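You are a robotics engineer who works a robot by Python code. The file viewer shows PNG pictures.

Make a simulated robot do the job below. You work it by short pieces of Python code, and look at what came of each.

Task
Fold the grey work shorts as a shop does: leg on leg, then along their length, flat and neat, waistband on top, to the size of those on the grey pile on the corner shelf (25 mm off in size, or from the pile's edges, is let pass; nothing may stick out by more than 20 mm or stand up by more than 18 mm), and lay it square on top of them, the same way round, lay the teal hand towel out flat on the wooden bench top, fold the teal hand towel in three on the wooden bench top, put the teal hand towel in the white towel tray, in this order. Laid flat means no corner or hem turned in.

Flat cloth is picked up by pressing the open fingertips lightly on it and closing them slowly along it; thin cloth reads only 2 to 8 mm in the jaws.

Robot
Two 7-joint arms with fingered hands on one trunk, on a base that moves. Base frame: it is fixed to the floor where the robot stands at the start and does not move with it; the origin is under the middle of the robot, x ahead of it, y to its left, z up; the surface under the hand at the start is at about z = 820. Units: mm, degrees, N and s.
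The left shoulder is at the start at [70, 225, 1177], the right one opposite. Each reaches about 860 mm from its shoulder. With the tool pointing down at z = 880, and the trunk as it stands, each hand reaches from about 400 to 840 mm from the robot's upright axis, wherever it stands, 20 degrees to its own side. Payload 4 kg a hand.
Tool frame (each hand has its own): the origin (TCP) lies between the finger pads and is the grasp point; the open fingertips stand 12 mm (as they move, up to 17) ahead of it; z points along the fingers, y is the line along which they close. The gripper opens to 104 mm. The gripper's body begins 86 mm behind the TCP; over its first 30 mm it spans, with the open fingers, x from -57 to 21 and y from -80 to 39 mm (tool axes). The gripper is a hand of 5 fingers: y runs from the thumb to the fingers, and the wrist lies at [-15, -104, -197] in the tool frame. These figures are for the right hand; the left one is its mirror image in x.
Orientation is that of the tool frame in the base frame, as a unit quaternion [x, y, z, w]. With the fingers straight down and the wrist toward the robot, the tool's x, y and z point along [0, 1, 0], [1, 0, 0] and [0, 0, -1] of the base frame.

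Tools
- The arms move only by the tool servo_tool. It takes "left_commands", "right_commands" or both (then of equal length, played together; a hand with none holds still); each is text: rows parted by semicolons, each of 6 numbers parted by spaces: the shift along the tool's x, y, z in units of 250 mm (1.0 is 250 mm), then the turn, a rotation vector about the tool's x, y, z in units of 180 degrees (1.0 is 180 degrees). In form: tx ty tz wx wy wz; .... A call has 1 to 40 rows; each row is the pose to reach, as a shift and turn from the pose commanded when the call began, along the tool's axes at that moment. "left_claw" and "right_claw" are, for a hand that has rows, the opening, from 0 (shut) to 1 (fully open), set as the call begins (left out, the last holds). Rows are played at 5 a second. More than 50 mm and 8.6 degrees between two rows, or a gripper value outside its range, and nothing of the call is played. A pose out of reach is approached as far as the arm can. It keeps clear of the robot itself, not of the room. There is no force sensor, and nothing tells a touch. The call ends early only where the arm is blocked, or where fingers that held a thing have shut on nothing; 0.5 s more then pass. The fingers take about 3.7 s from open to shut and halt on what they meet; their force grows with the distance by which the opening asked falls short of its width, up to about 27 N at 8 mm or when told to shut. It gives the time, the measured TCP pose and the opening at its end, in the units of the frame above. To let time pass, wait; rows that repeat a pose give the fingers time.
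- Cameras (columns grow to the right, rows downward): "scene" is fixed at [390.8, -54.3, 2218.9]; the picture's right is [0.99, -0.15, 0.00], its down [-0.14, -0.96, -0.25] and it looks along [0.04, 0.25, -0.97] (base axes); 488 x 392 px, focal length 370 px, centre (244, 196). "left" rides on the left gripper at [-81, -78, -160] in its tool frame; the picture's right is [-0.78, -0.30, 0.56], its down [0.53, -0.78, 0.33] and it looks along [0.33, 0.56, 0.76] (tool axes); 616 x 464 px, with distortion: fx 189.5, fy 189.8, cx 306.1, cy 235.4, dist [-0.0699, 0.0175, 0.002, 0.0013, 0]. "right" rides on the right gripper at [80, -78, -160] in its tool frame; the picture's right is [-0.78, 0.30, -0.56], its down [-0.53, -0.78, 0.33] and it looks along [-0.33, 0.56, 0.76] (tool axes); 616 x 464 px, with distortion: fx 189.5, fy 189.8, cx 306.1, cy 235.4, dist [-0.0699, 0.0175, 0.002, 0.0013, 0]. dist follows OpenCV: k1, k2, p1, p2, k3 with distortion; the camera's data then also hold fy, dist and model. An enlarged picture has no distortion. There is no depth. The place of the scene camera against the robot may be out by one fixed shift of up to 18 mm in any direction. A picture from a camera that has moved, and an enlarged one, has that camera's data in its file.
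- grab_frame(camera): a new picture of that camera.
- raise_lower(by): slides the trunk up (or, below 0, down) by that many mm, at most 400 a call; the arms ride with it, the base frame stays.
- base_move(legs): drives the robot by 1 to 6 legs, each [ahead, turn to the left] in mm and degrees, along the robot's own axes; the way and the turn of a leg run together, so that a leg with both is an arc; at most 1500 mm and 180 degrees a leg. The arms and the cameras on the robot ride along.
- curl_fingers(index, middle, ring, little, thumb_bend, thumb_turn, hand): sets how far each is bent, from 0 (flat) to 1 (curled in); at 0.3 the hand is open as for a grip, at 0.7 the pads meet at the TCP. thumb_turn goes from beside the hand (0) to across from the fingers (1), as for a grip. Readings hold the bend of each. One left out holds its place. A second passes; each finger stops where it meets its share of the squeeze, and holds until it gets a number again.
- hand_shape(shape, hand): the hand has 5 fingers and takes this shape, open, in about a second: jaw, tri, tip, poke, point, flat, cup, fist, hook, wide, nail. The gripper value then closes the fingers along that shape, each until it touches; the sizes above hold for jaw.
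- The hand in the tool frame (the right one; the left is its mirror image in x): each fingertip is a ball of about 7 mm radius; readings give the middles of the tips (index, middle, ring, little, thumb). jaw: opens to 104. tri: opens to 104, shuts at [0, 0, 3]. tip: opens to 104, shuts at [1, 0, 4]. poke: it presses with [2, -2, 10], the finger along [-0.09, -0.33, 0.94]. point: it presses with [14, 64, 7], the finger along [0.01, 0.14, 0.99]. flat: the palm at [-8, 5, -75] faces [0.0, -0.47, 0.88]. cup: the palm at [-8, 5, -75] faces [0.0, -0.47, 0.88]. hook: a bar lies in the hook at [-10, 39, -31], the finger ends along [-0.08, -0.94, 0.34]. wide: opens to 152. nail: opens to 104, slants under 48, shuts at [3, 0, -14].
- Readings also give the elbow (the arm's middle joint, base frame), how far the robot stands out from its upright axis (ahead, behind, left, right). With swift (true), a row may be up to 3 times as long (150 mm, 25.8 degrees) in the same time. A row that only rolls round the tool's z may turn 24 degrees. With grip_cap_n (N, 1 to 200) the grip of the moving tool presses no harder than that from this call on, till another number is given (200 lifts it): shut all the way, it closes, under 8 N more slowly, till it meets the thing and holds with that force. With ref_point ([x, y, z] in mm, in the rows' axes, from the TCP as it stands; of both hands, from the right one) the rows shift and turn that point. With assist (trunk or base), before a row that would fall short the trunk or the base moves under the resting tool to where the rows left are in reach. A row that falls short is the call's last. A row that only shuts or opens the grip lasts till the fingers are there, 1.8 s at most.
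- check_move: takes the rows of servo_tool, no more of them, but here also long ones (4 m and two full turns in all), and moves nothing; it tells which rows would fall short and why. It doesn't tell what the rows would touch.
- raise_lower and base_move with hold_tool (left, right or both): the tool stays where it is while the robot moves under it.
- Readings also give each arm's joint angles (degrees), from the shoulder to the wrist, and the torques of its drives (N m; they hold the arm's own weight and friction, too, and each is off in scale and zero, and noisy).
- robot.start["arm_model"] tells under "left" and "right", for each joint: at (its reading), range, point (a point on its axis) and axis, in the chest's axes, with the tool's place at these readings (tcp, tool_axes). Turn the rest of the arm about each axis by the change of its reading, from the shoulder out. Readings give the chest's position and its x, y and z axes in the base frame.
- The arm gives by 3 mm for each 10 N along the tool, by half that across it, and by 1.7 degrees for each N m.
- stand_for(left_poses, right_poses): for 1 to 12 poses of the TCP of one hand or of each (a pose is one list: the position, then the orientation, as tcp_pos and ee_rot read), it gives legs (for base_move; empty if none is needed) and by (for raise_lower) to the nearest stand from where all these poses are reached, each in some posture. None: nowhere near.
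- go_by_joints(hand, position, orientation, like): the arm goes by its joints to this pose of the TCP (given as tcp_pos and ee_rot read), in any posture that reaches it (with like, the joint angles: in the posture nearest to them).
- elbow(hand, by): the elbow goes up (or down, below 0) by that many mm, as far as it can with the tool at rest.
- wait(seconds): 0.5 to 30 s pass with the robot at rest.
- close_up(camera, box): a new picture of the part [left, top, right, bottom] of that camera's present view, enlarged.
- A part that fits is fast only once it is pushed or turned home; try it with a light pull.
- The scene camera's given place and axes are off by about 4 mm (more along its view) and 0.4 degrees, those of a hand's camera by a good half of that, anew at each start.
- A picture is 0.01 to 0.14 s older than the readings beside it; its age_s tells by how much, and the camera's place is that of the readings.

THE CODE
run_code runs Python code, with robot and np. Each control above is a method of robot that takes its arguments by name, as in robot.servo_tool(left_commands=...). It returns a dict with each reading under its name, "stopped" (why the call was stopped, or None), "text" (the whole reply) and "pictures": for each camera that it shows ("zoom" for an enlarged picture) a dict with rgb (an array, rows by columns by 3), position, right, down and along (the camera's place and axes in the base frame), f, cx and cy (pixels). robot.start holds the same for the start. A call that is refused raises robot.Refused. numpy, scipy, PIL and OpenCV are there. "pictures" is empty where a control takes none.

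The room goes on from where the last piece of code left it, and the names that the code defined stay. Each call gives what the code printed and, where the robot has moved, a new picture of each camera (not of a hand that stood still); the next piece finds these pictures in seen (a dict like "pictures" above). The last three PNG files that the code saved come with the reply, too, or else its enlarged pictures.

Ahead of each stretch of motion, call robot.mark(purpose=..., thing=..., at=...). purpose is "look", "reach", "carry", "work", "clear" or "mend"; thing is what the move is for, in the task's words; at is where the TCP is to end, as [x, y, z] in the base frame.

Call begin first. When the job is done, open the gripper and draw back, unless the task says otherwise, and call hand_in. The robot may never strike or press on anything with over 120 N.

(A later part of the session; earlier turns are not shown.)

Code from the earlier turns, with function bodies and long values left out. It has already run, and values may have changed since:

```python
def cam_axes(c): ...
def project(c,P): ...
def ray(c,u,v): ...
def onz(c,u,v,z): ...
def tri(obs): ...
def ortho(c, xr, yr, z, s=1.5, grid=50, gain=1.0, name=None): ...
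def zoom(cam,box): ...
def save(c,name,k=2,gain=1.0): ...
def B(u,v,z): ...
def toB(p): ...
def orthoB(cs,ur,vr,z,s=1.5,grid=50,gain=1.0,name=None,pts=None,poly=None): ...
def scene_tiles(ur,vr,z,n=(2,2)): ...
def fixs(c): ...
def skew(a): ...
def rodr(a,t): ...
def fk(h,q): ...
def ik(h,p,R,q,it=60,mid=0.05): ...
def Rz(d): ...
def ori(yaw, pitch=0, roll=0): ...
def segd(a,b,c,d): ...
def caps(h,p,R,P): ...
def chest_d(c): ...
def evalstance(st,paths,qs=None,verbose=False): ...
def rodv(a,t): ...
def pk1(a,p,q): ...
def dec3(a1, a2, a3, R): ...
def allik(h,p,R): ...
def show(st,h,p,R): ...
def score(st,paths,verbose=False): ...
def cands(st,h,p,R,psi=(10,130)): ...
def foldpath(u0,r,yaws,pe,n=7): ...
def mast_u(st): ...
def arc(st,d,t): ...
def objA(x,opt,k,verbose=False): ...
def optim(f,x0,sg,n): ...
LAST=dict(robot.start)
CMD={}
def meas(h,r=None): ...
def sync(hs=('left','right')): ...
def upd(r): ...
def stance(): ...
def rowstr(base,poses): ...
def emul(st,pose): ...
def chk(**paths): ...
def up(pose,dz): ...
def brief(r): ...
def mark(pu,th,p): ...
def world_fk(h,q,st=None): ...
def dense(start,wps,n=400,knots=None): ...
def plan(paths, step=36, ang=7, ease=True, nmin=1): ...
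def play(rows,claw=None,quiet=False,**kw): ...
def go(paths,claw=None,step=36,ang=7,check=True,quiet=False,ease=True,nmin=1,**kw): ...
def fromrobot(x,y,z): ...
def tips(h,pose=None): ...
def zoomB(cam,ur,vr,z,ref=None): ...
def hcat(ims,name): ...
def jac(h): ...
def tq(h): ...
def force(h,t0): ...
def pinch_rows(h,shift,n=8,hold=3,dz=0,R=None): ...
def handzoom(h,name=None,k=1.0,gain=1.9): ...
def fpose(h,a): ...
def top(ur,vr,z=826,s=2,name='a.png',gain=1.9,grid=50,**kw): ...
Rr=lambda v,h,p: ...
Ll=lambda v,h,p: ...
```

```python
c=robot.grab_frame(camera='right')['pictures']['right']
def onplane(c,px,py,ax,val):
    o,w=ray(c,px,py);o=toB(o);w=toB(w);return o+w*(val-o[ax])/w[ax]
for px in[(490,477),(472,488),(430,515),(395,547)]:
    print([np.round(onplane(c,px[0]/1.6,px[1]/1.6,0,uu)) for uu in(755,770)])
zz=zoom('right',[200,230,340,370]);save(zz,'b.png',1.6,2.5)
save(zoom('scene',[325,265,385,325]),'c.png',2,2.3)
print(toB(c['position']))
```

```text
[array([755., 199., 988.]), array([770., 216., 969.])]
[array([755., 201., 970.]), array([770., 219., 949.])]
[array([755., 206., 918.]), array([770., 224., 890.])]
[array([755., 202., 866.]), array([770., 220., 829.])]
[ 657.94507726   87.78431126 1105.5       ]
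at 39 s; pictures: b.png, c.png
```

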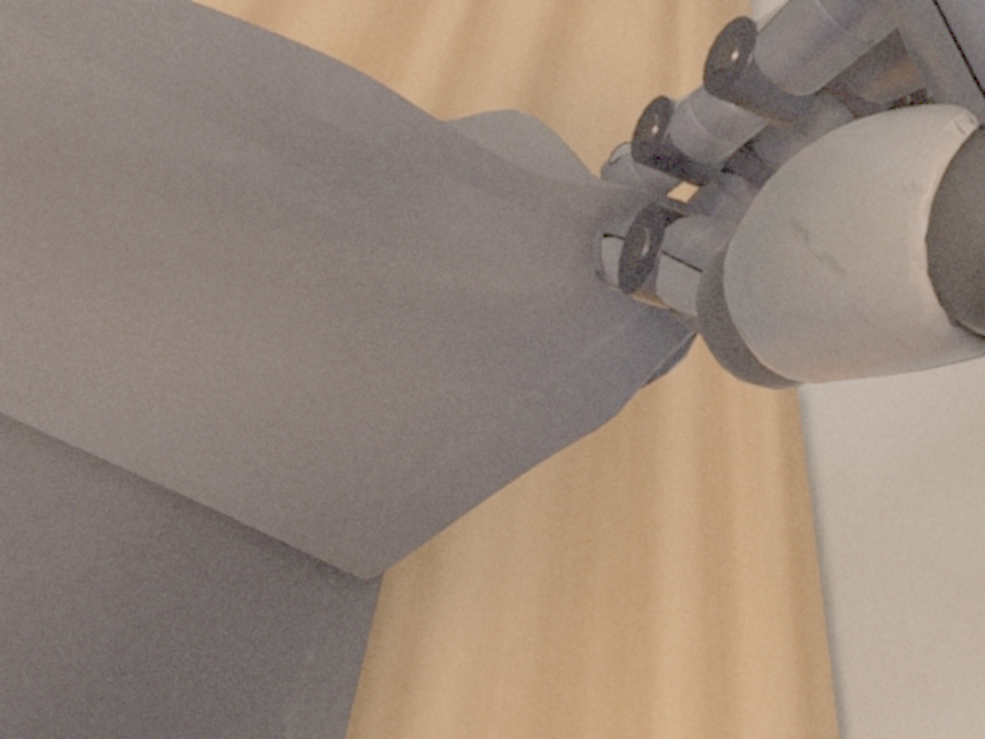

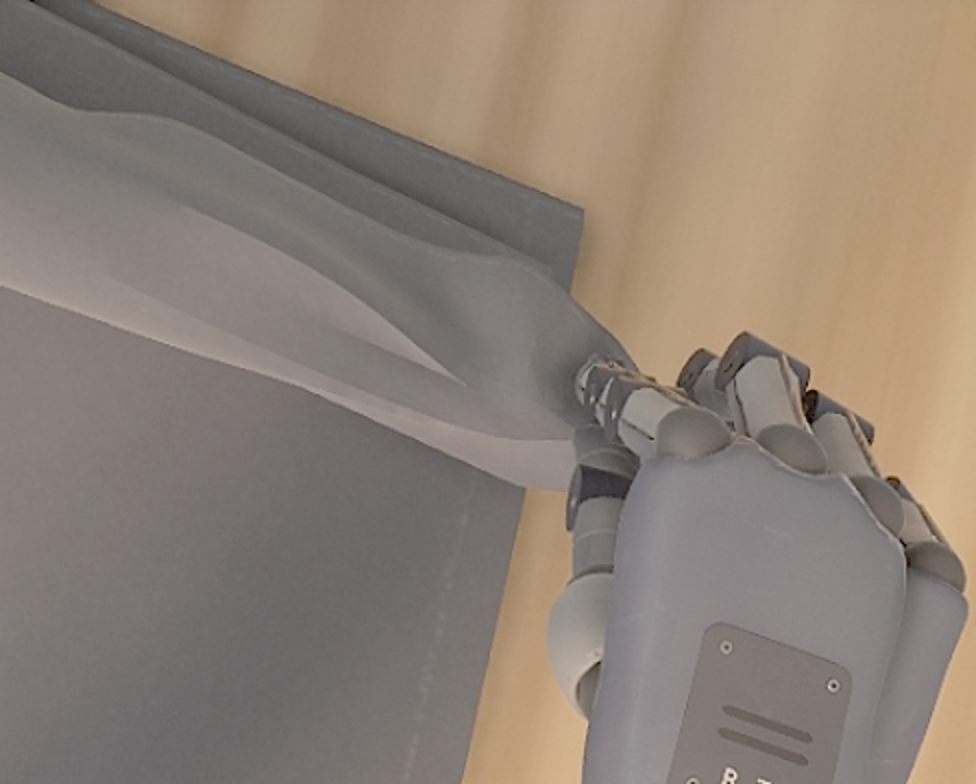

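```python
mark('mend','grey work shorts',B(745,205,955))
go({'right':[Rr(275,212,22),Rr(326,244,20),Rr(311,226,21),Rr(272,189,24),Rr(205,128,28)],
    'left':[Ll(275,118,22),Ll(298,140,20),Ll(290,130,21),Ll(270,110,24),Ll(232,76,28)]},step=18)
top((250,850),(-30,420))
```

```text
t 43.3 stopped None stance [  96.4 -142.1   85.4 1256.4]
  left [321.  231.4 904.8] dcmd [-0.  -0.6 -0.2] w 0.0 q [37.3, -3.2, -92.9, 101.1, -25.8, -86.4, 77.7] elb [-69. 140. 995.]
  right [744.3 204.4 957. ] dcmd [-0.7 -0.6  0. ] w 0.0 q [-23.7, 38.1, 52.6, 92.7, 87.9, -54.6, -49.0] elb [ 534. -197. 1023.]
at 43 s; pictures: scene, right, left, a.png
```

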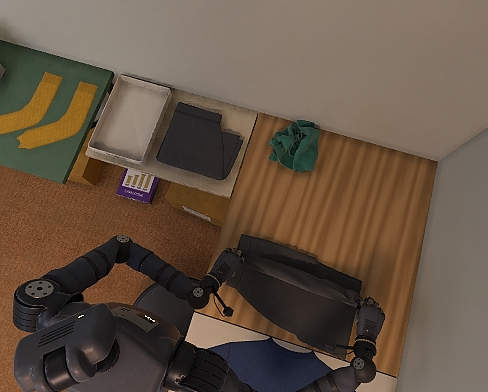

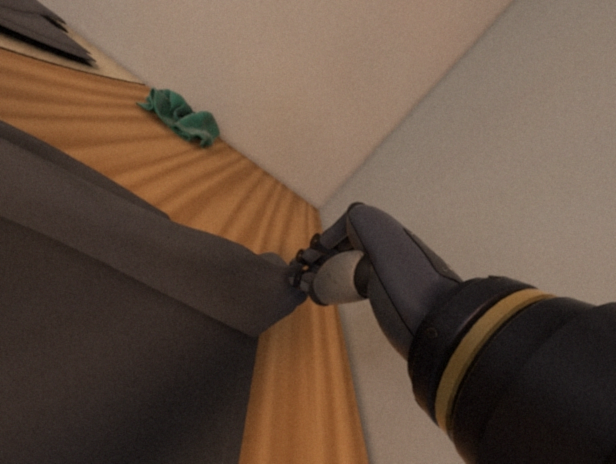

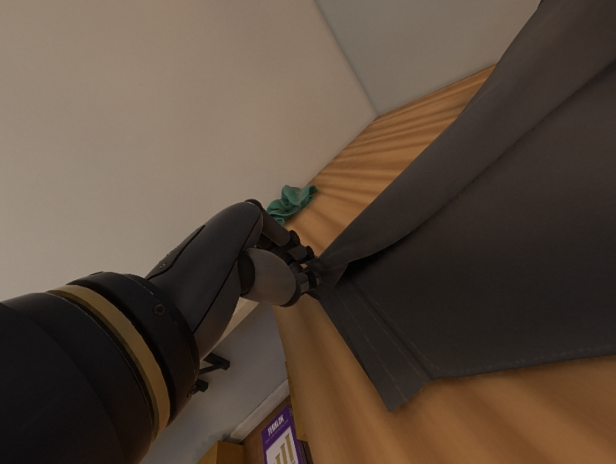

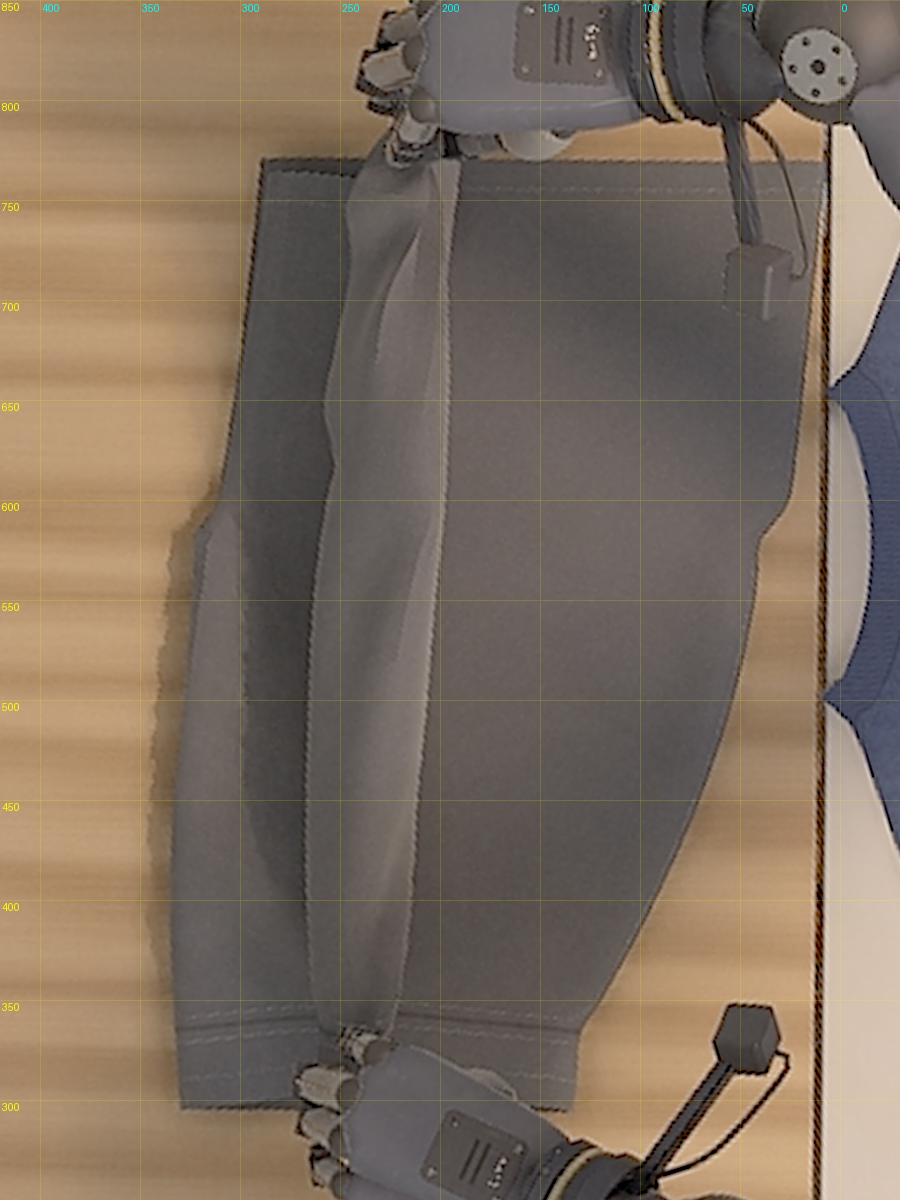

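```python
mark('work','grey work shorts',B(746,76,846))
Rr=lambda v,h,p,u=746:(B(u,v,829+h),ori(87,p))
go({'right':[Rr(140,68,34),Rr(98,32,39),Rr(76,17,42)],
    'left':[Ll(206,48,34),Ll(190,28,39),Ll(180,17,42)]},step=16)
top((250,850),(-30,420))
hcat([handzoom('left'),handzoom('right')],'b.png')
```

```text
t 46.4 stopped None stance [  96.1 -142.2   85.4 1256.9]
  left [321.2 179.4 846.4] dcmd [ 0.2 -0.6  0.4] w 0.0 q [16.7, -1.8, -94.1, 89.6, -61.7, -75.3, 87.0] elb [-85.  36. 941.]
  right [744.7  76.4 847.1] dcmd [-1.3  0.4  1.1] w 0.0 q [-23.0, 21.1, 66.9, 72.2, 110.6, -69.7, -93.1] elb [ 453. -211.  976.]
at 46 s; pictures: scene, right, left, a.png, b.png
```

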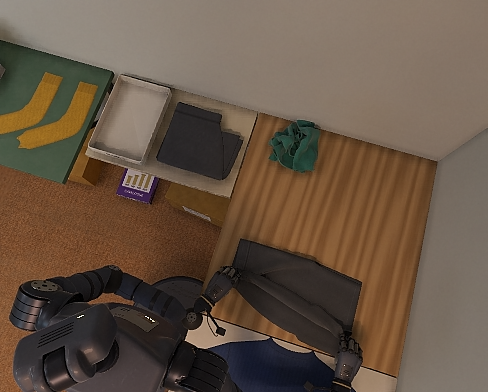

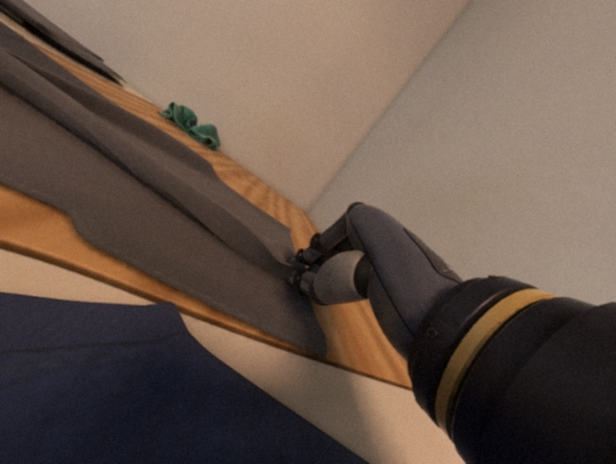

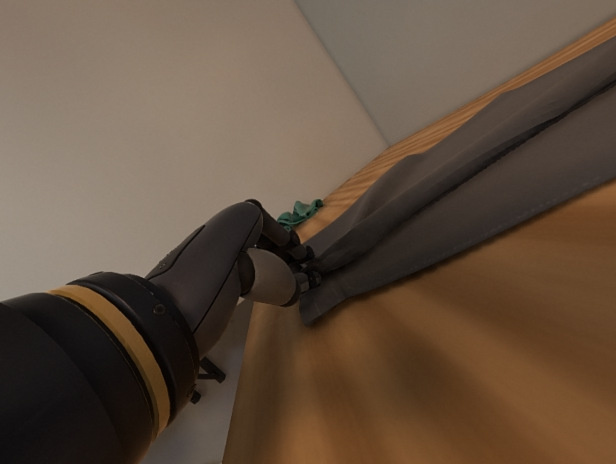

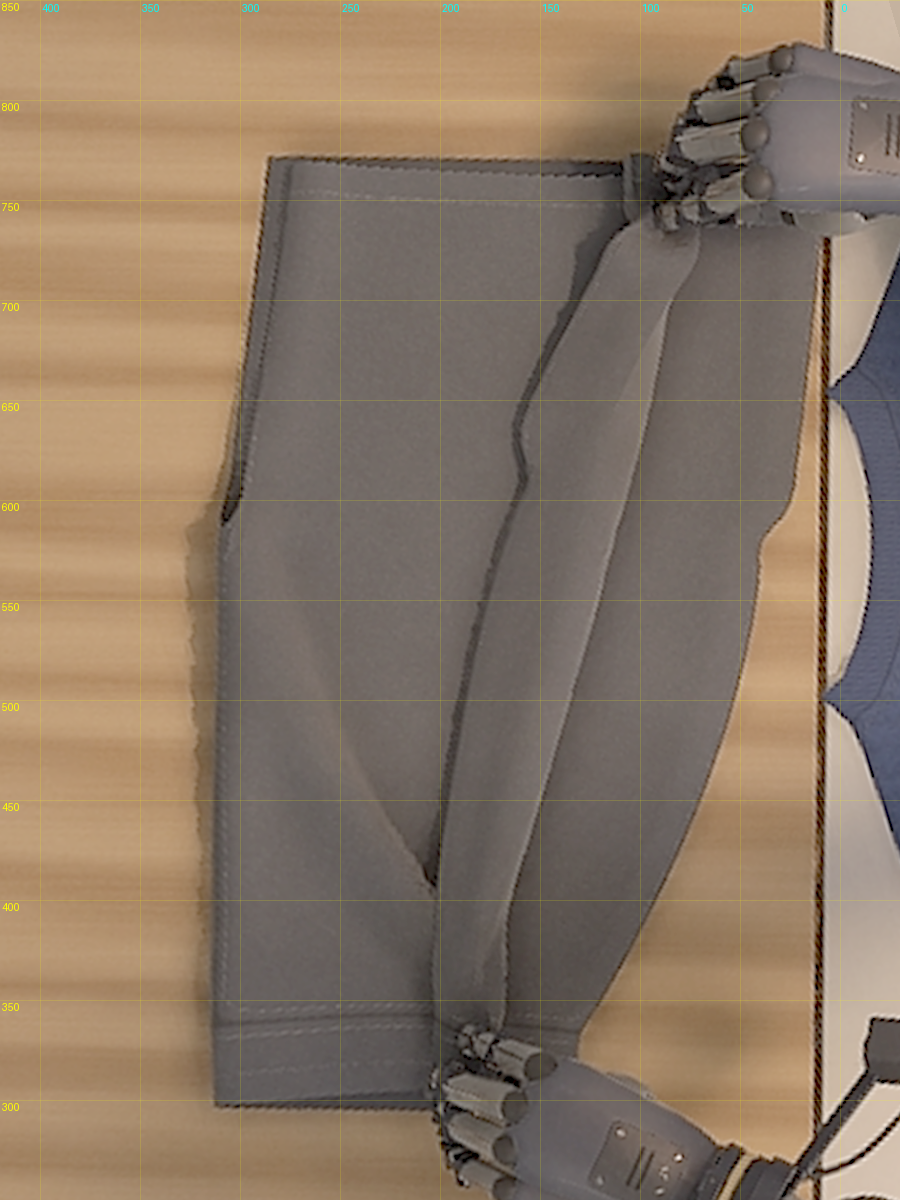

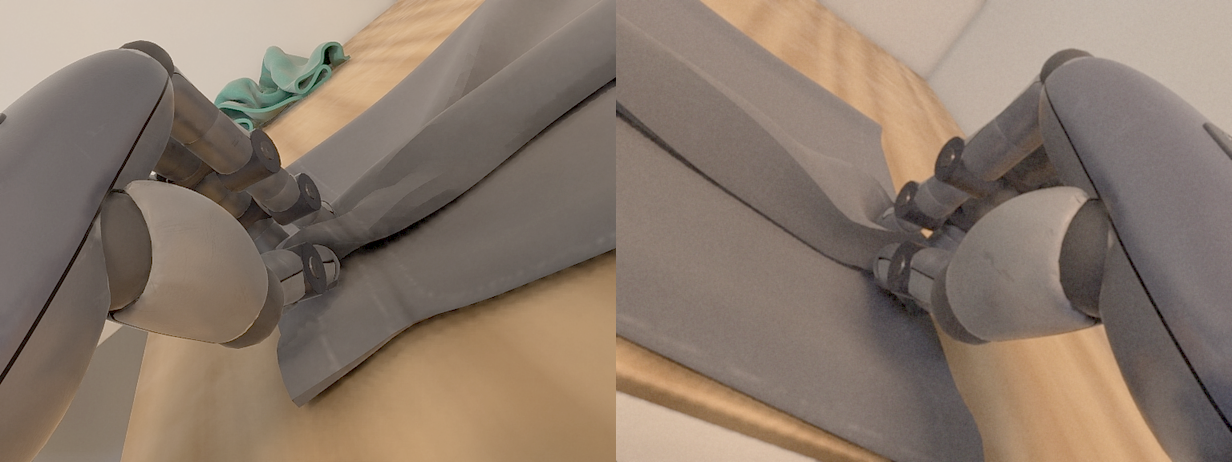

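```python
mark('clear','grey work shorts',B(746,84,856))
rows={'right':[Rr(81,18,42),Rr(84,20,42),Rr(84,23,42),Rr(84,26,42)]+[Rr(84,27,42)]*3,'left':[Ll(185,18,42),Ll(188,20,42),Ll(188,23,42),Ll(188,26,42)]+[Ll(188,27,42)]*3}
play(rows,claw={'left':0.3,'right':0.3})
top((250,850),(-30,420))
hcat([handzoom('left'),handzoom('right')],'b.png')
```

```text
t 47.8 stopped None stance [  96.3 -142.2   85.4 1256.8]
  left [320.9 187.9 855.6] dcmd [-0.1 -0.1 -0.4] w 31.5 q [17.4, -1.6, -92.9, 91.1, -60.5, -75.0, 85.2] elb [-86.  40. 942.]
  right [745.   83.8 856.5] dcmd [-1.  -0.2  0.5] w 31.9 q [-23.1, 21.2, 66.5, 74.6, 109.7, -68.5, -90.9] elb [ 453. -211.  977.]
at 48 s; pictures: scene, right, left, a.png, b.png
```

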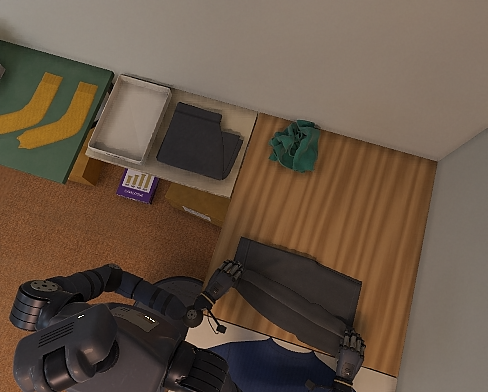

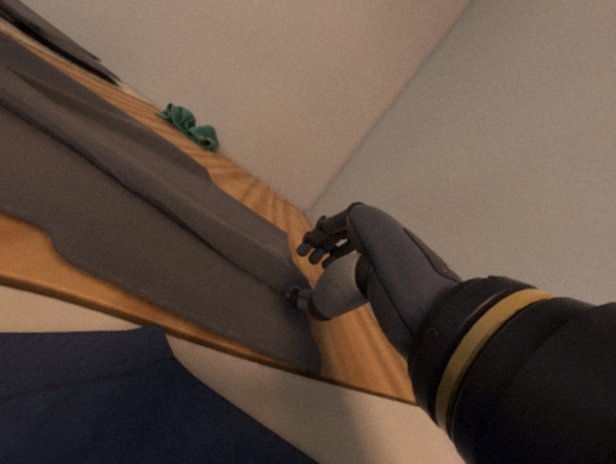

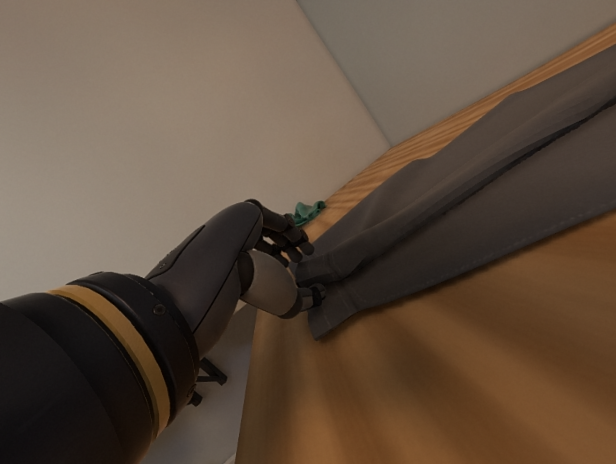

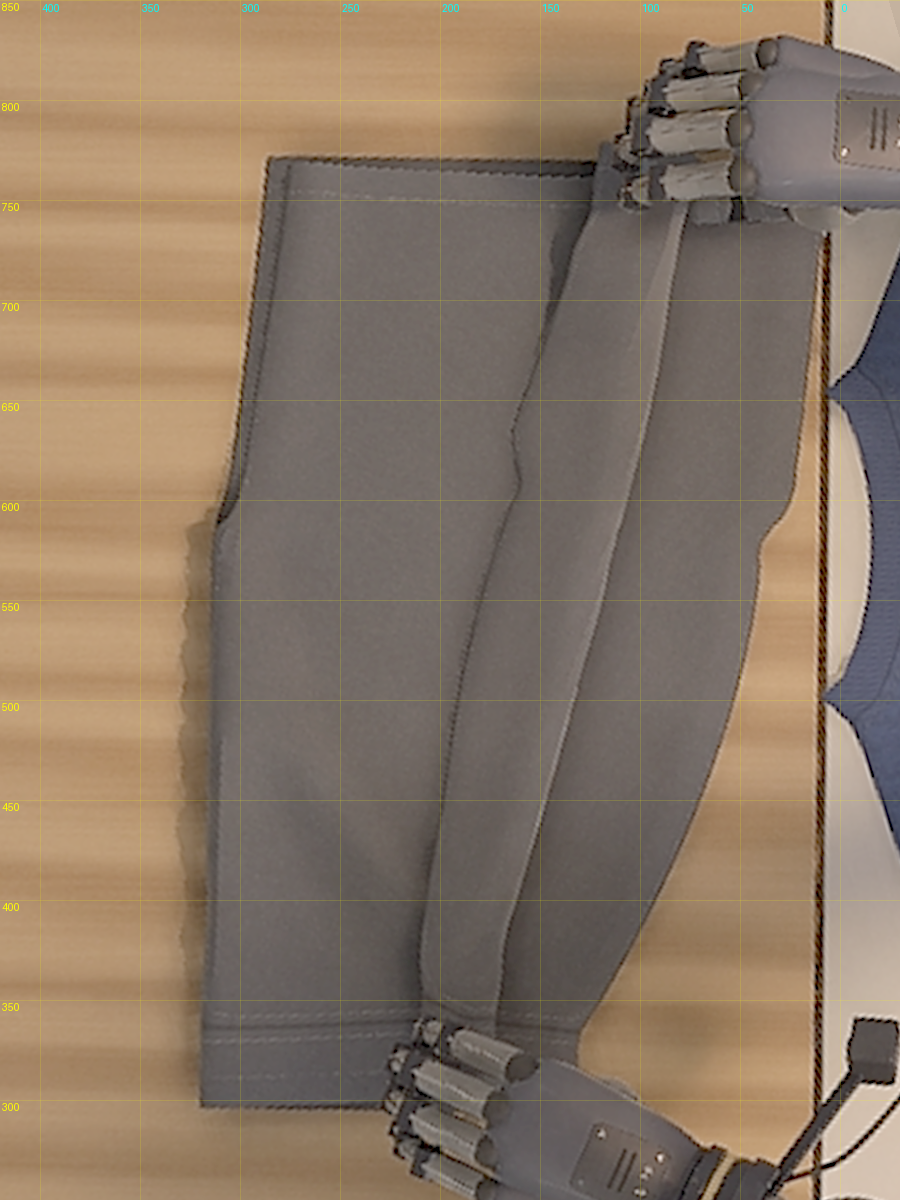

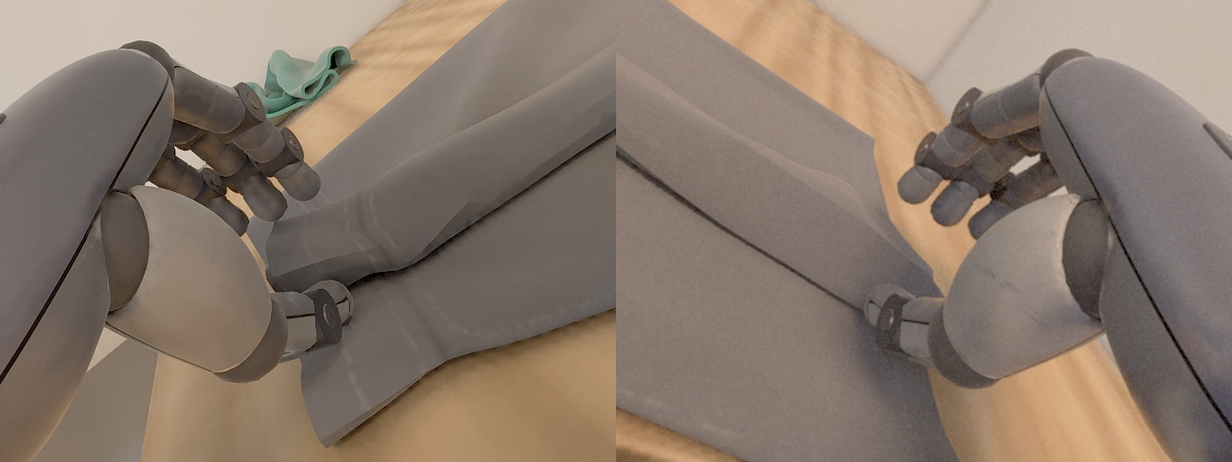

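```python
def tipoff(h,w):
    # mean of index and middle tip centres in tool frame for opening w
    return np.array([-2.7 if h=='right' else 2.5,w/2+7,3.9])
def rake(h,u,v,zb,yaw,pitch=-16,w=62,roll=0):
    R=ori(yaw,pitch,roll);return (B(u,v,zb+7)-R@tipoff(h,w),R)
SW={'left':[rake('left',370,225,875,70,5),rake('left',408,224,850,72),rake('left',408,222,830,72),rake('left',400,160,830,72),rake('left',392,85,830,72)],
    'right':[rake('right',715,150,880,82,5),rake('right',668,172,850,78),rake('right',668,170,830,78),rake('right',655,100,830,78),rake('right',640,15,830,78)]}
chk(**SW);score(stance(),SW,True)
```

```text
left hand would fall short: row 2, 3, 4, 5 (row 2: the arm would meet the robot's body; short by 42.0 mm and 21.0 degrees; no clear posture reaches the last pose from here; it does with the tool turned by [-20.0, -21.0, 8.0] degrees about the base axes; with assist the robot looks for a place from which the rows are in reach)
0 left 7 48 [ 43. -16. -91.  89.   2. -95.  80.]
0 right 40 42 [-26.  28.  56. 104.  63. -72. -36.]
  arms 137
1 left none
1 right 37 60 [-29.  46.  36. 106.  55. -78.  -4.]
2 left none
2 right 40 126 [ 42.  99. -85. 104.  75. -27.  24.]
3 left none
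3 right 31 54 [-35.  31.  46. 112.  52. -81. -15.]
4 left none
4 right 25 48 [-37.  16.  60. 119.  52. -87. -30.]
at 48 s; pictures: scene
```

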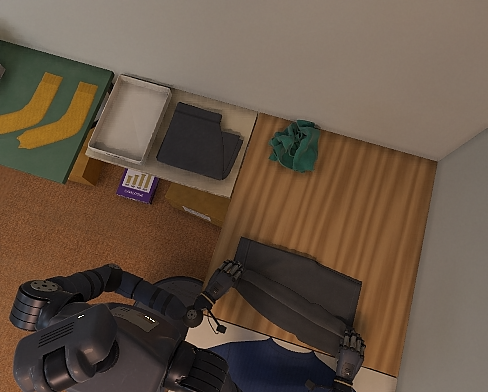

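```python
def side(u,v,zb,yaw=-8): return (B(u,v,zb+7+3.0),ori(yaw,0.7))
SW={'left':[side(370,218,885,35),side(408,222,848),side(408,220,830),side(402,160,830),side(393,85,830)],
    'right':[rake('right',715,150,880,82,10),rake('right',664,176,848,78),rake('right',664,174,830,78),rake('right',652,100,830,78),rake('right',637,15,830,78)]}
chk(**SW);score(stance(),SW,True)
```

```text
every row is in reach
0 left 15 66 [ 59.  -8. -92.  89.  30. -67.  52.]
0 right 41 36 [-23.  23.  60. 103.  64. -72. -42.]
  arms 161
1 left 9 66 [ 59. -14. -89.  64.  70. -48. -18.]
1 right 38 60 [-28.  46.  35. 106.  54. -77.  -3.]
  arms 151
2 left 8 66 [ 57. -15. -91.  62.  70. -46. -20.]
2 right 39 120 [  68.   99. -107.  105.   73.  -32.   23.]
  arms 151
3 left 10 60 [ 52. -13. -91.  74.  56. -50.  -7.]
3 right 31 54 [-35.  31.  46. 113.  51. -81. -14.]
  arms 154
4 left 11 48 [ 42. -12. -89.  86.  41. -58.   1.]
4 right 25 48 [-38.  16.  60. 119.  52. -87. -30.]
  arms 150
at 48 s; pictures: scene
```

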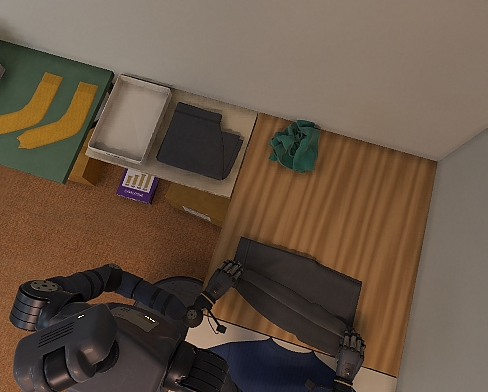

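```python
mark('mend','grey work shorts',B(660,140,842))
go({'left':[Ll(195,55,36),side(375,215,885,25),side(408,221,852),side(408,221,836)],
    'right':[Rr(92,55,36),rake('right',710,150,885,82,8),rake('right',664,175,852,78),rake('right',664,175,836,78)]},claw={'left':1.0,'right':0.6},step=36)
TQ0={h:tq(h) for h in CMD}
for zb in (831,):
    go({'left':[side(408,221,zb)],'right':[rake('right',664,175,zb,78)]},check=False,quiet=True)
    for h in CMD: print(zb,h,'dz',np.round(toB(meas(h)[0]-CMD[h][0]),1),'F',np.round(force(h,TQ0[h]),1),'tips',np.round(tips(h),1).tolist(),LAST[h+'_grip_width'])
hcat([handzoom('left'),handzoom('right')],'b.png')
```

```text
t 51.3 stopped None stance [  96.2 -142.5   85.4 1256.5]
  left [407.6 220.7 846.3] dcmd [-0.4 -0.3  0.3] w 98.4 q [57.0, -14.6, -89.1, 63.0, 68.9, -47.9, -19.3] elb [1.000e+00 2.000e+02 1.086e+03]
  right [653.  140.7 857.5] dcmd [-1.  -0.2  0.3] w 61.6 q [-31.7, 49.0, 32.7, 105.3, 56.0, -72.2, -0.7] elb [ 574. -206. 1070.]
831 left dz [-0.3  0.2 -0.1] F [-0.1  0.5 -0.2] tips [[464.9, 207.1, 838.7], [467.4, 224.1, 837.5], [469.9, 240.7, 841.4], [468.5, 255.3, 859.5], [349.2, 230.3, 838.9]] 98.4
831 right dz [-0.1  0.3  0.2] F [-1.7 -3.3  4.1] tips [[654.6, 177.3, 838.5], [672.1, 173.5, 837.7], [688.3, 172.2, 841.2], [705.0, 173.7, 851.6], [646.1, 103.4, 860.2]] 61.6
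at 52 s; pictures: scene, right, left, b.png
```

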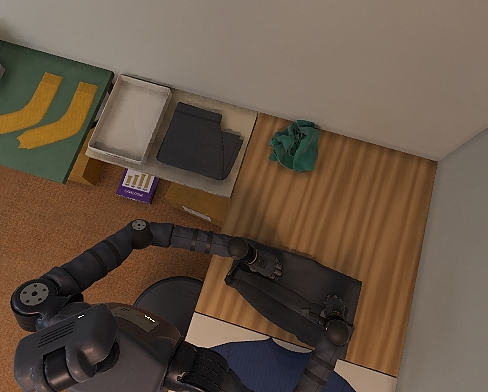

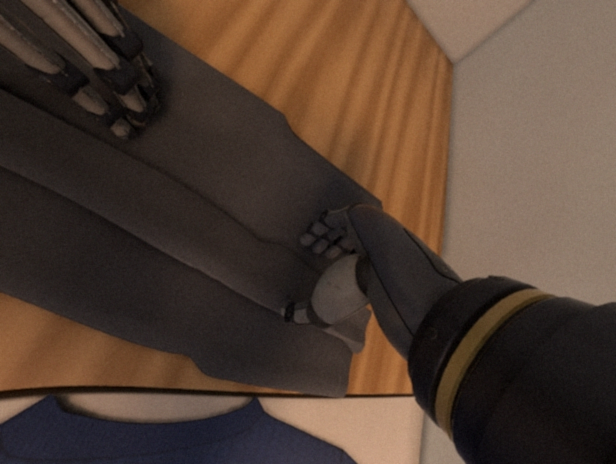

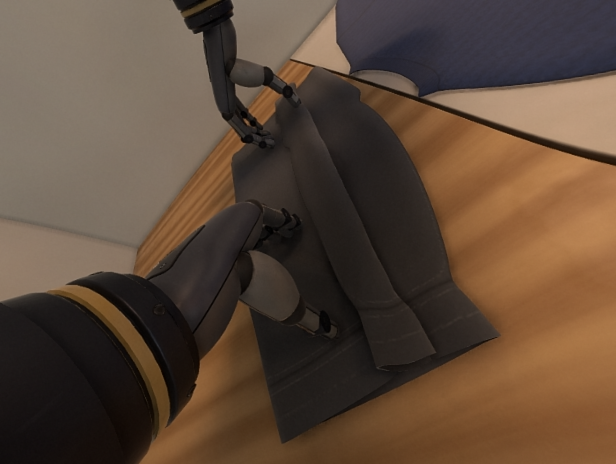

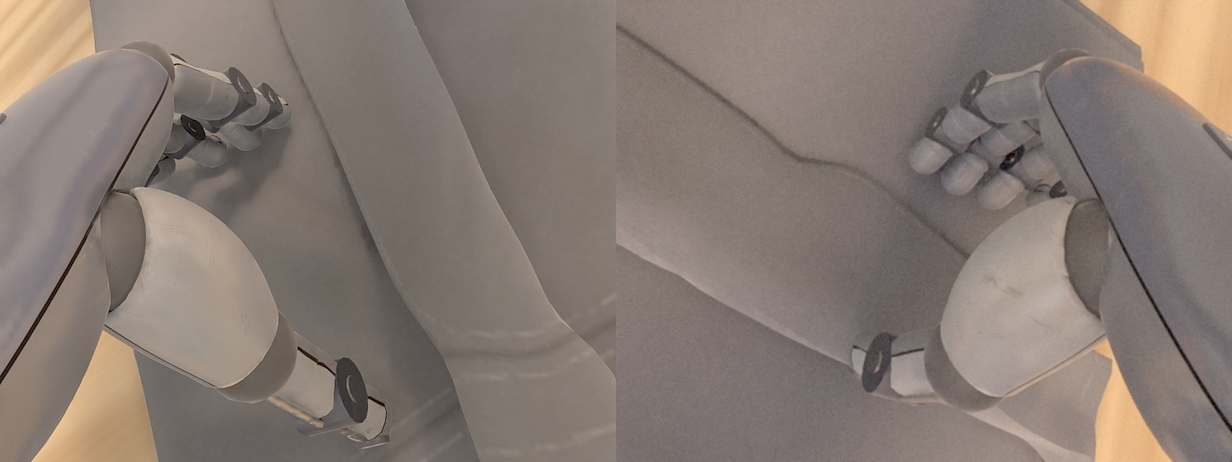

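```python
go({'left':[side(407.5,215,829.5),side(403,165,829.5)],'right':[rake('right',663,169,829.5,78),rake('right',653,110,829.5,78)]},step=9)
top((250,850),(-30,420))
hcat([handzoom('left'),handzoom('right')],'b.png')
```

```text
t 54.1 stopped None stance [  96.4 -142.1   85.4 1256.9]
  left [402.4 165.4 839. ] dcmd [-0.6  0.4 -0.5] w 98.4 q [54.9, -12.9, -93.6, 73.3, 59.5, -47.6, -6.2] elb [  -9.  197. 1074.]
  right [642.5  75.8 850.7] dcmd [-0.5 -0.1 -0. ] w 61.6 q [-44.0, 41.1, 42.2, 112.1, 57.0, -70.2, -5.5] elb [ 540. -263. 1074.]
at 54 s; pictures: scene, right, left, a.png, b.png
```

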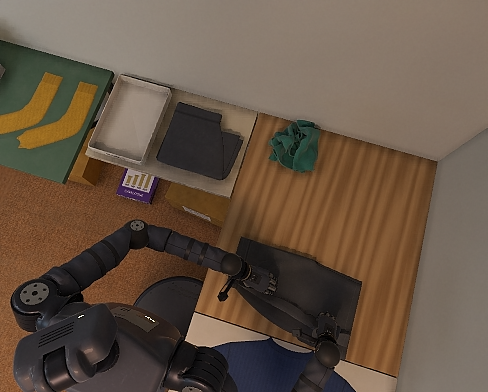

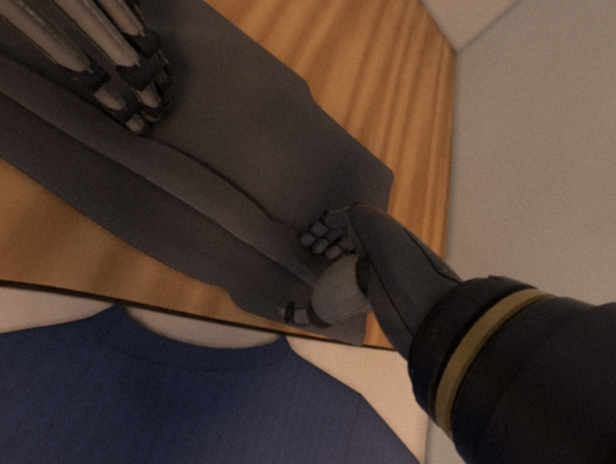

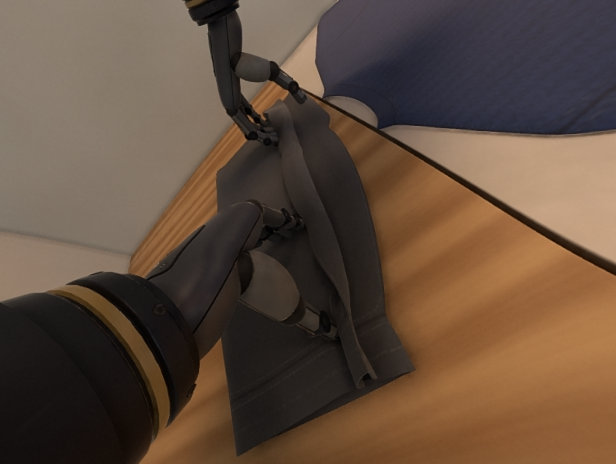

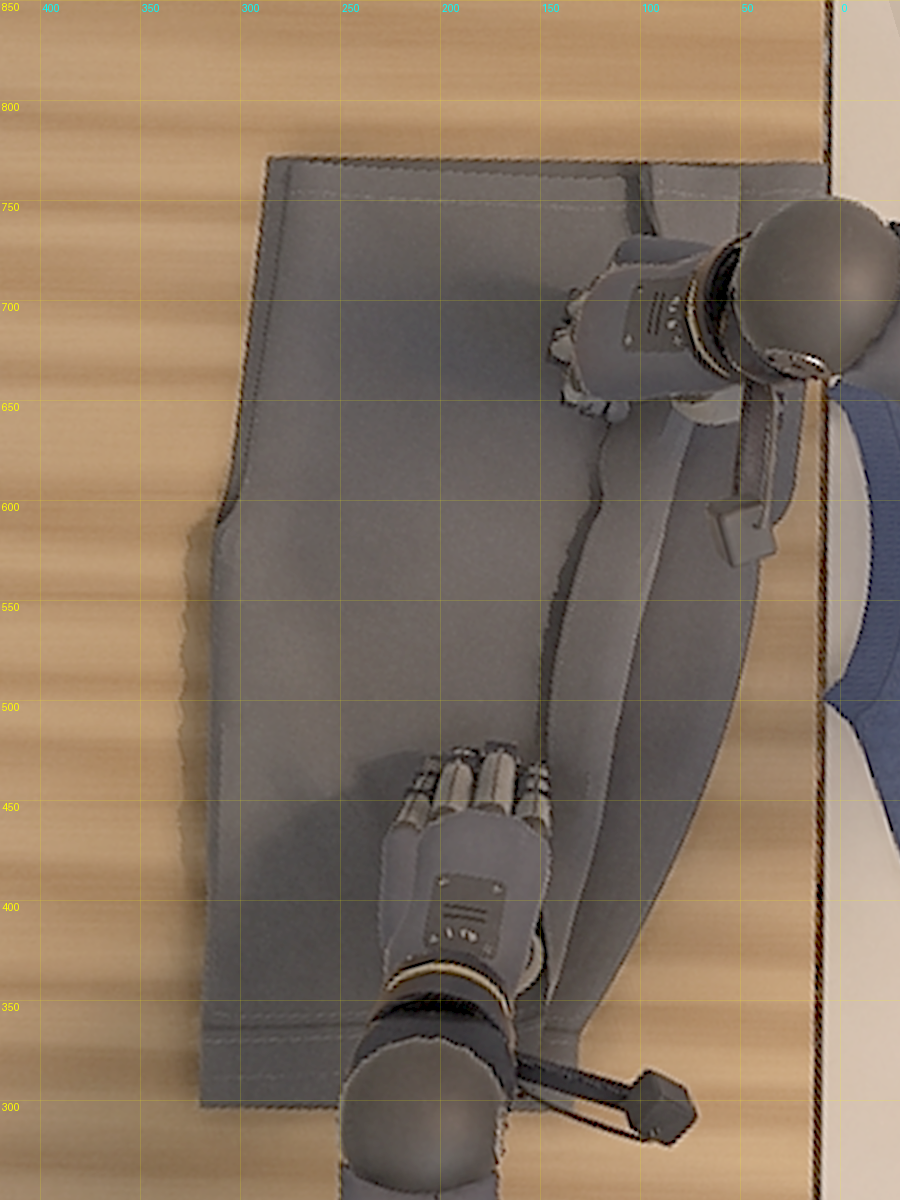

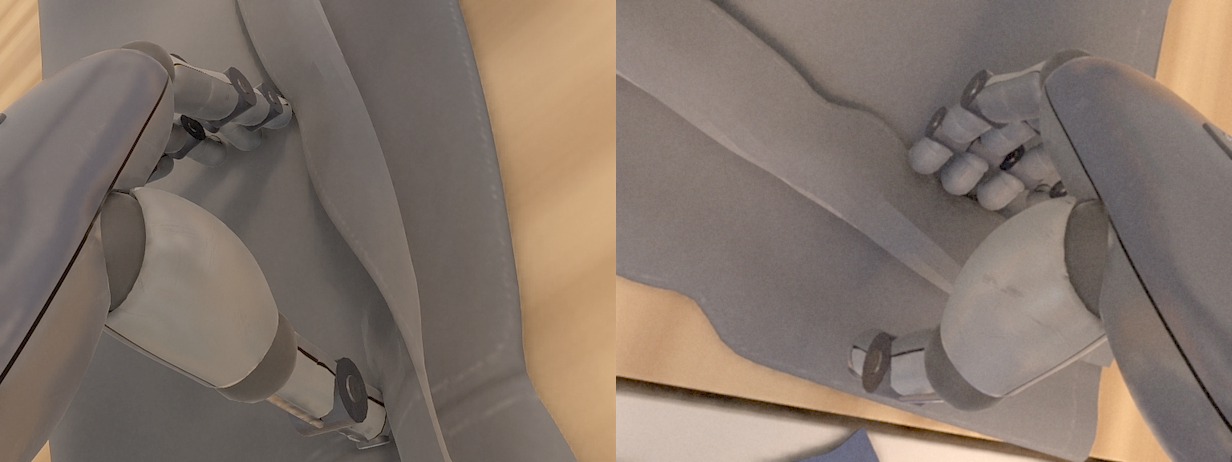

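```python
go({'left':[side(398,110,829.5),side(394,70,829.5),side(392,58,845)],'right':[rake('right',646,55,829.5,78),rake('right',641,12,829.5,78),rake('right',640,0,845,78)]},step=11)
top((250,850),(-30,420))
```

```text
t 57.1 stopped None stance [  96.6 -142.2   85.4 1256.1]
  left [392.1  57.8 854.7] dcmd [ 0.1 -0.2 -0.3] w 98.4 q [44.2, -12.8, -93.2, 90.1, 39.5, -59.8, 9.0] elb [ -13.  157. 1028.]
  right [629.6 -34.  866.6] dcmd [-0.4  0.1  0.4] w 61.6 q [-50.4, 21.4, 59.2, 120.4, 60.4, -78.3, -23.4] elb [ 443. -326. 1056.]
at 57 s; pictures: scene, right, left, a.png
```

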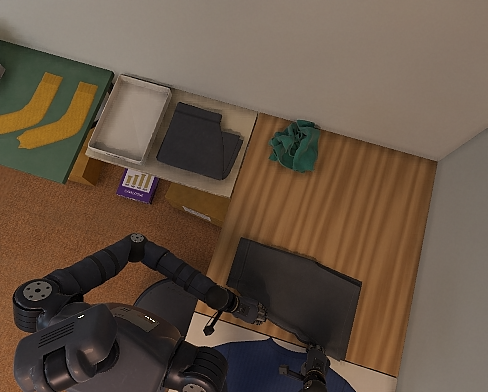

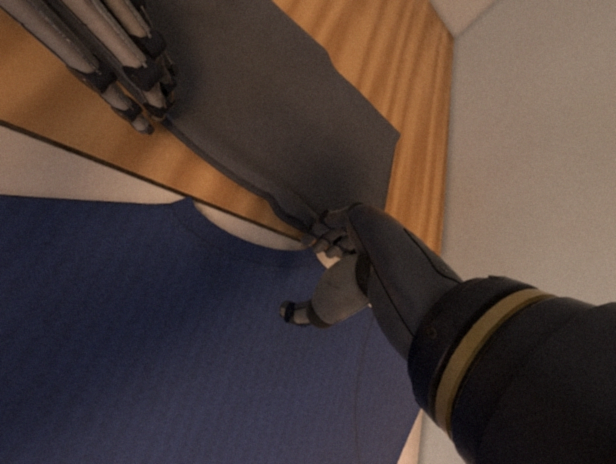

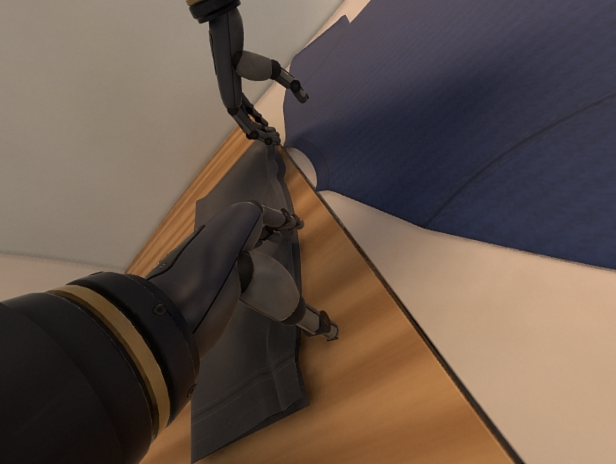

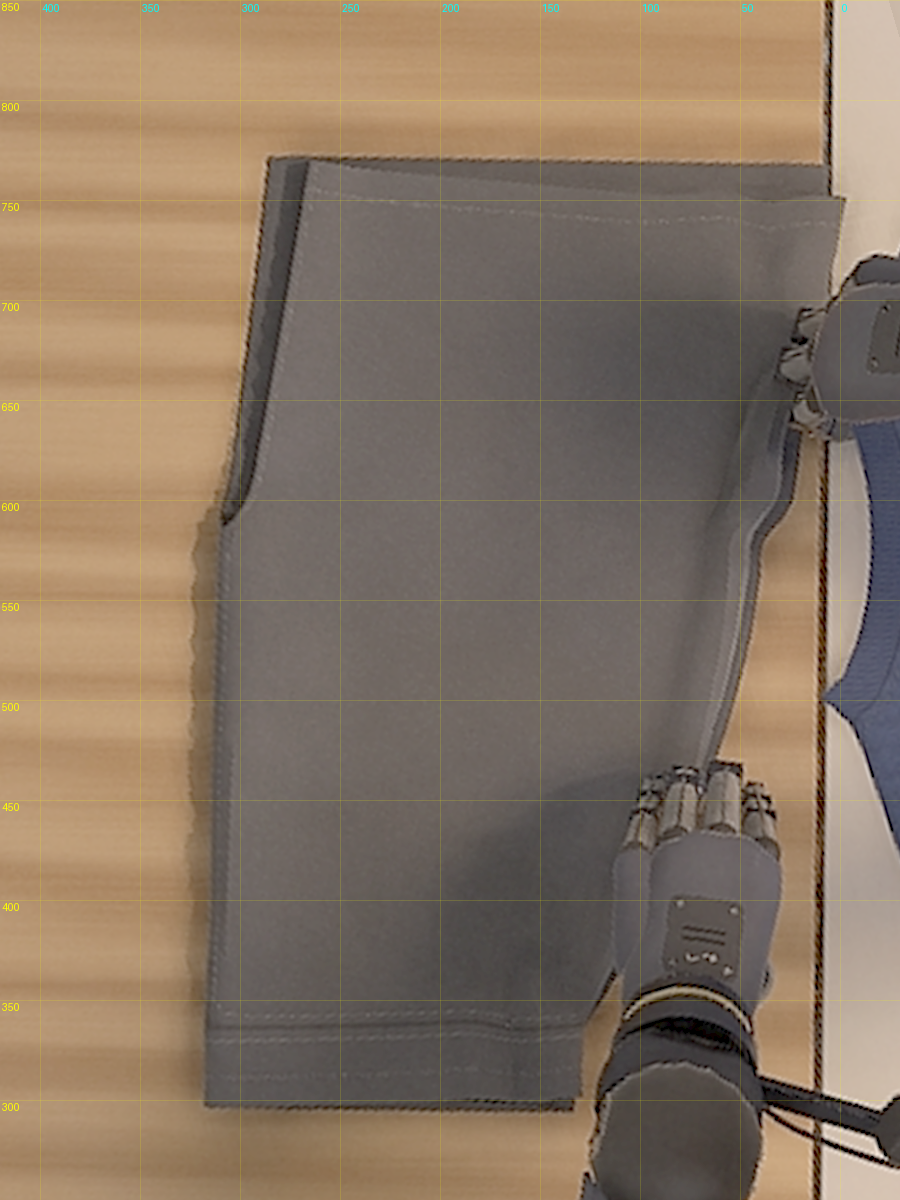

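```python
save(zoom('right',[130,90,350,270]),'a.png',1.6,2.3)
save(zoom('left',[210,110,340,240]),'b.png',1.6,2.3)
save(zoom('left',[180,300,380,464]),'c.png',1.4,2.3)
```

```text
at 57 s; pictures: a.png, b.png, c.png
```

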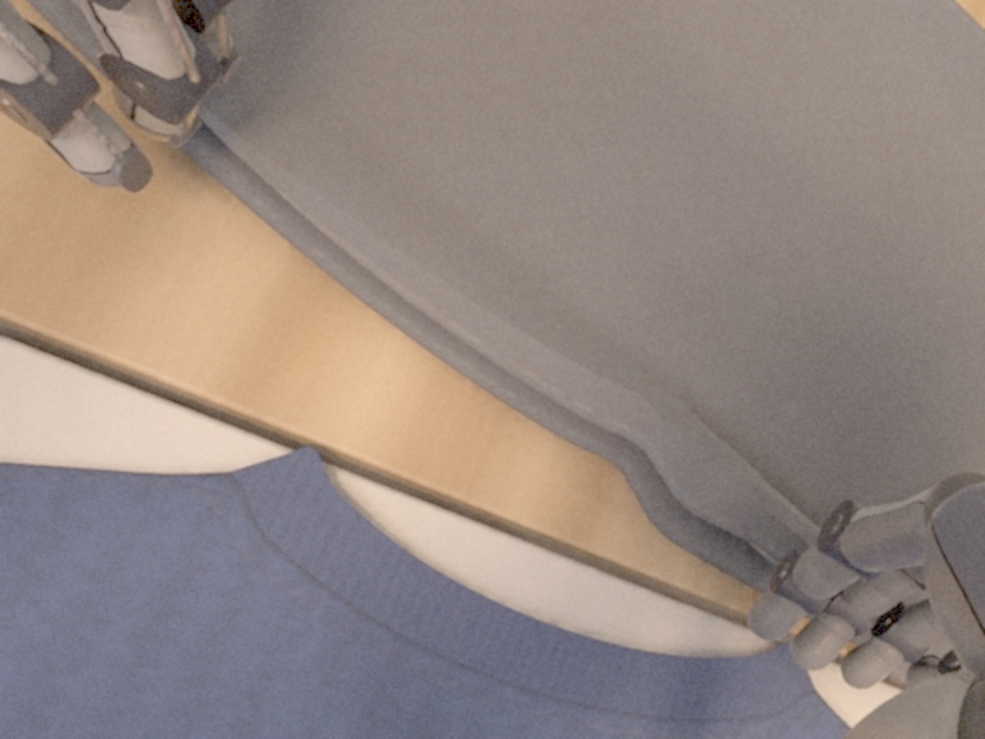

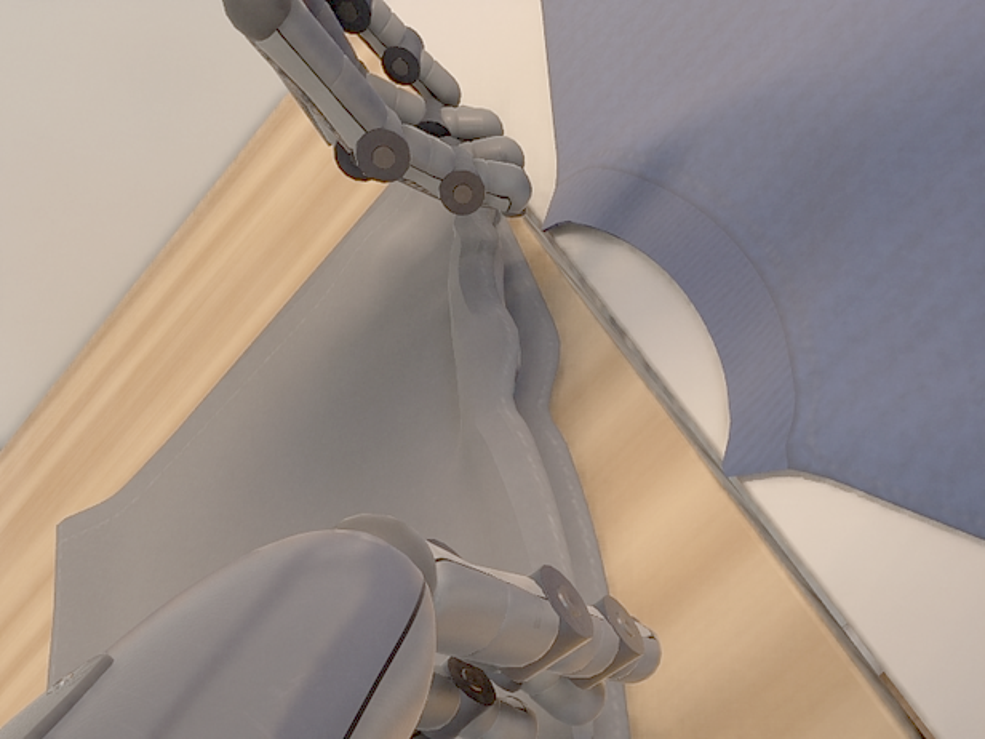

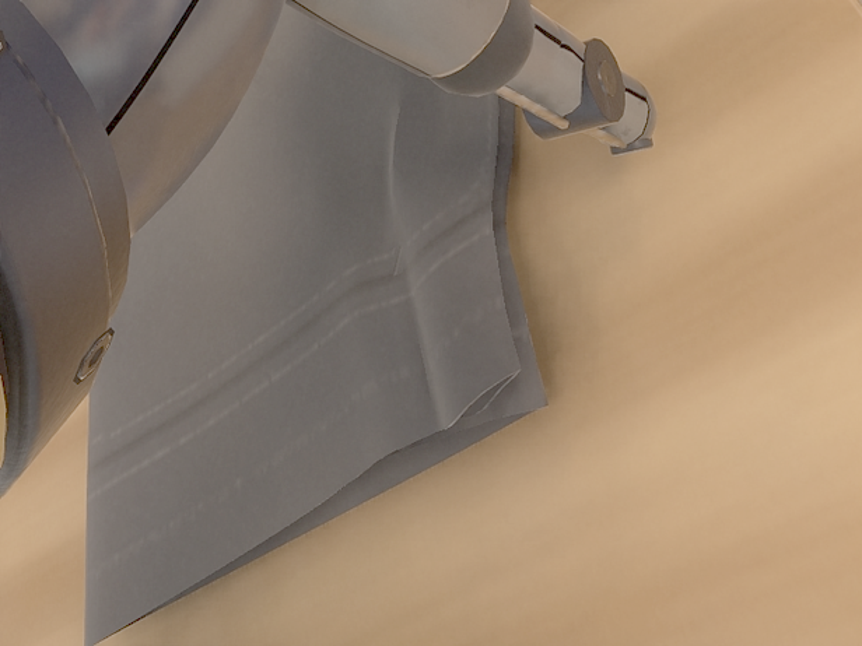

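```python
def flat(h,u,v,zb,yaw,pitch=1.2): return (B(u,v,zb+7+3.0),ori(yaw,pitch))
mark('mend','grey work shorts',B(728,112,838))
go({'left':[side(385,70,885),side(370,110,920),side(360,130,930),side(360,130,930)],
    'right':[rake('right',665,45,870,80,-10,75),flat('right',715,100,858,86),flat('right',716,102,842,86),flat('right',716,102,832,86)]},claw={'left':0.4,'right':1.0},step=30)
TQ0={h:tq(h) for h in CMD}
for zb in (827,):
    go({'right':[flat('right',716,102,zb,86)]},check=False,quiet=True)
    for h in ['right']: print(zb,h,'dz',np.round(toB(meas(h)[0]-CMD[h][0]),1),'F',np.round(force(h,TQ0[h]),1),'tips',np.round(tips(h),1).tolist(),LAST[h+'_grip_width'])
top((250,850),(-30,420))
save(zoom('right',[100,120,400,400]),'b.png',1.6,2.3)
```

```text
t 59.4 stopped None stance [  96.8 -142.5   85.4 1257.5]
  left [360.3 129.6 939.6] dcmd [ 0.3 -0.4 -0.4] w 42.2 q [60.4, -6.2, -87.5, 97.6, 56.0, -61.8, 8.3] elb [ -45.  224. 1097.]
  right [715.8 101.9 841.7] dcmd [-0.2 -0.1 -0.3] w 96.5 q [-31.5, 33.7, 50.0, 95.0, 69.3, -64.9, -41.1] elb [ 511. -234. 1024.]
827 right dz [-0.4  0.4  0.3] F [ 2.2 -1.   0.4] tips [[713.7, 162.3, 835.5], [730.3, 160.8, 834.9], [747.7, 160.9, 838.2], [762.3, 155.0, 856.7], [711.5, 43.9, 833.7]] 96.5
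at 61 s; pictures: scene, right, left, a.png, b.png
```

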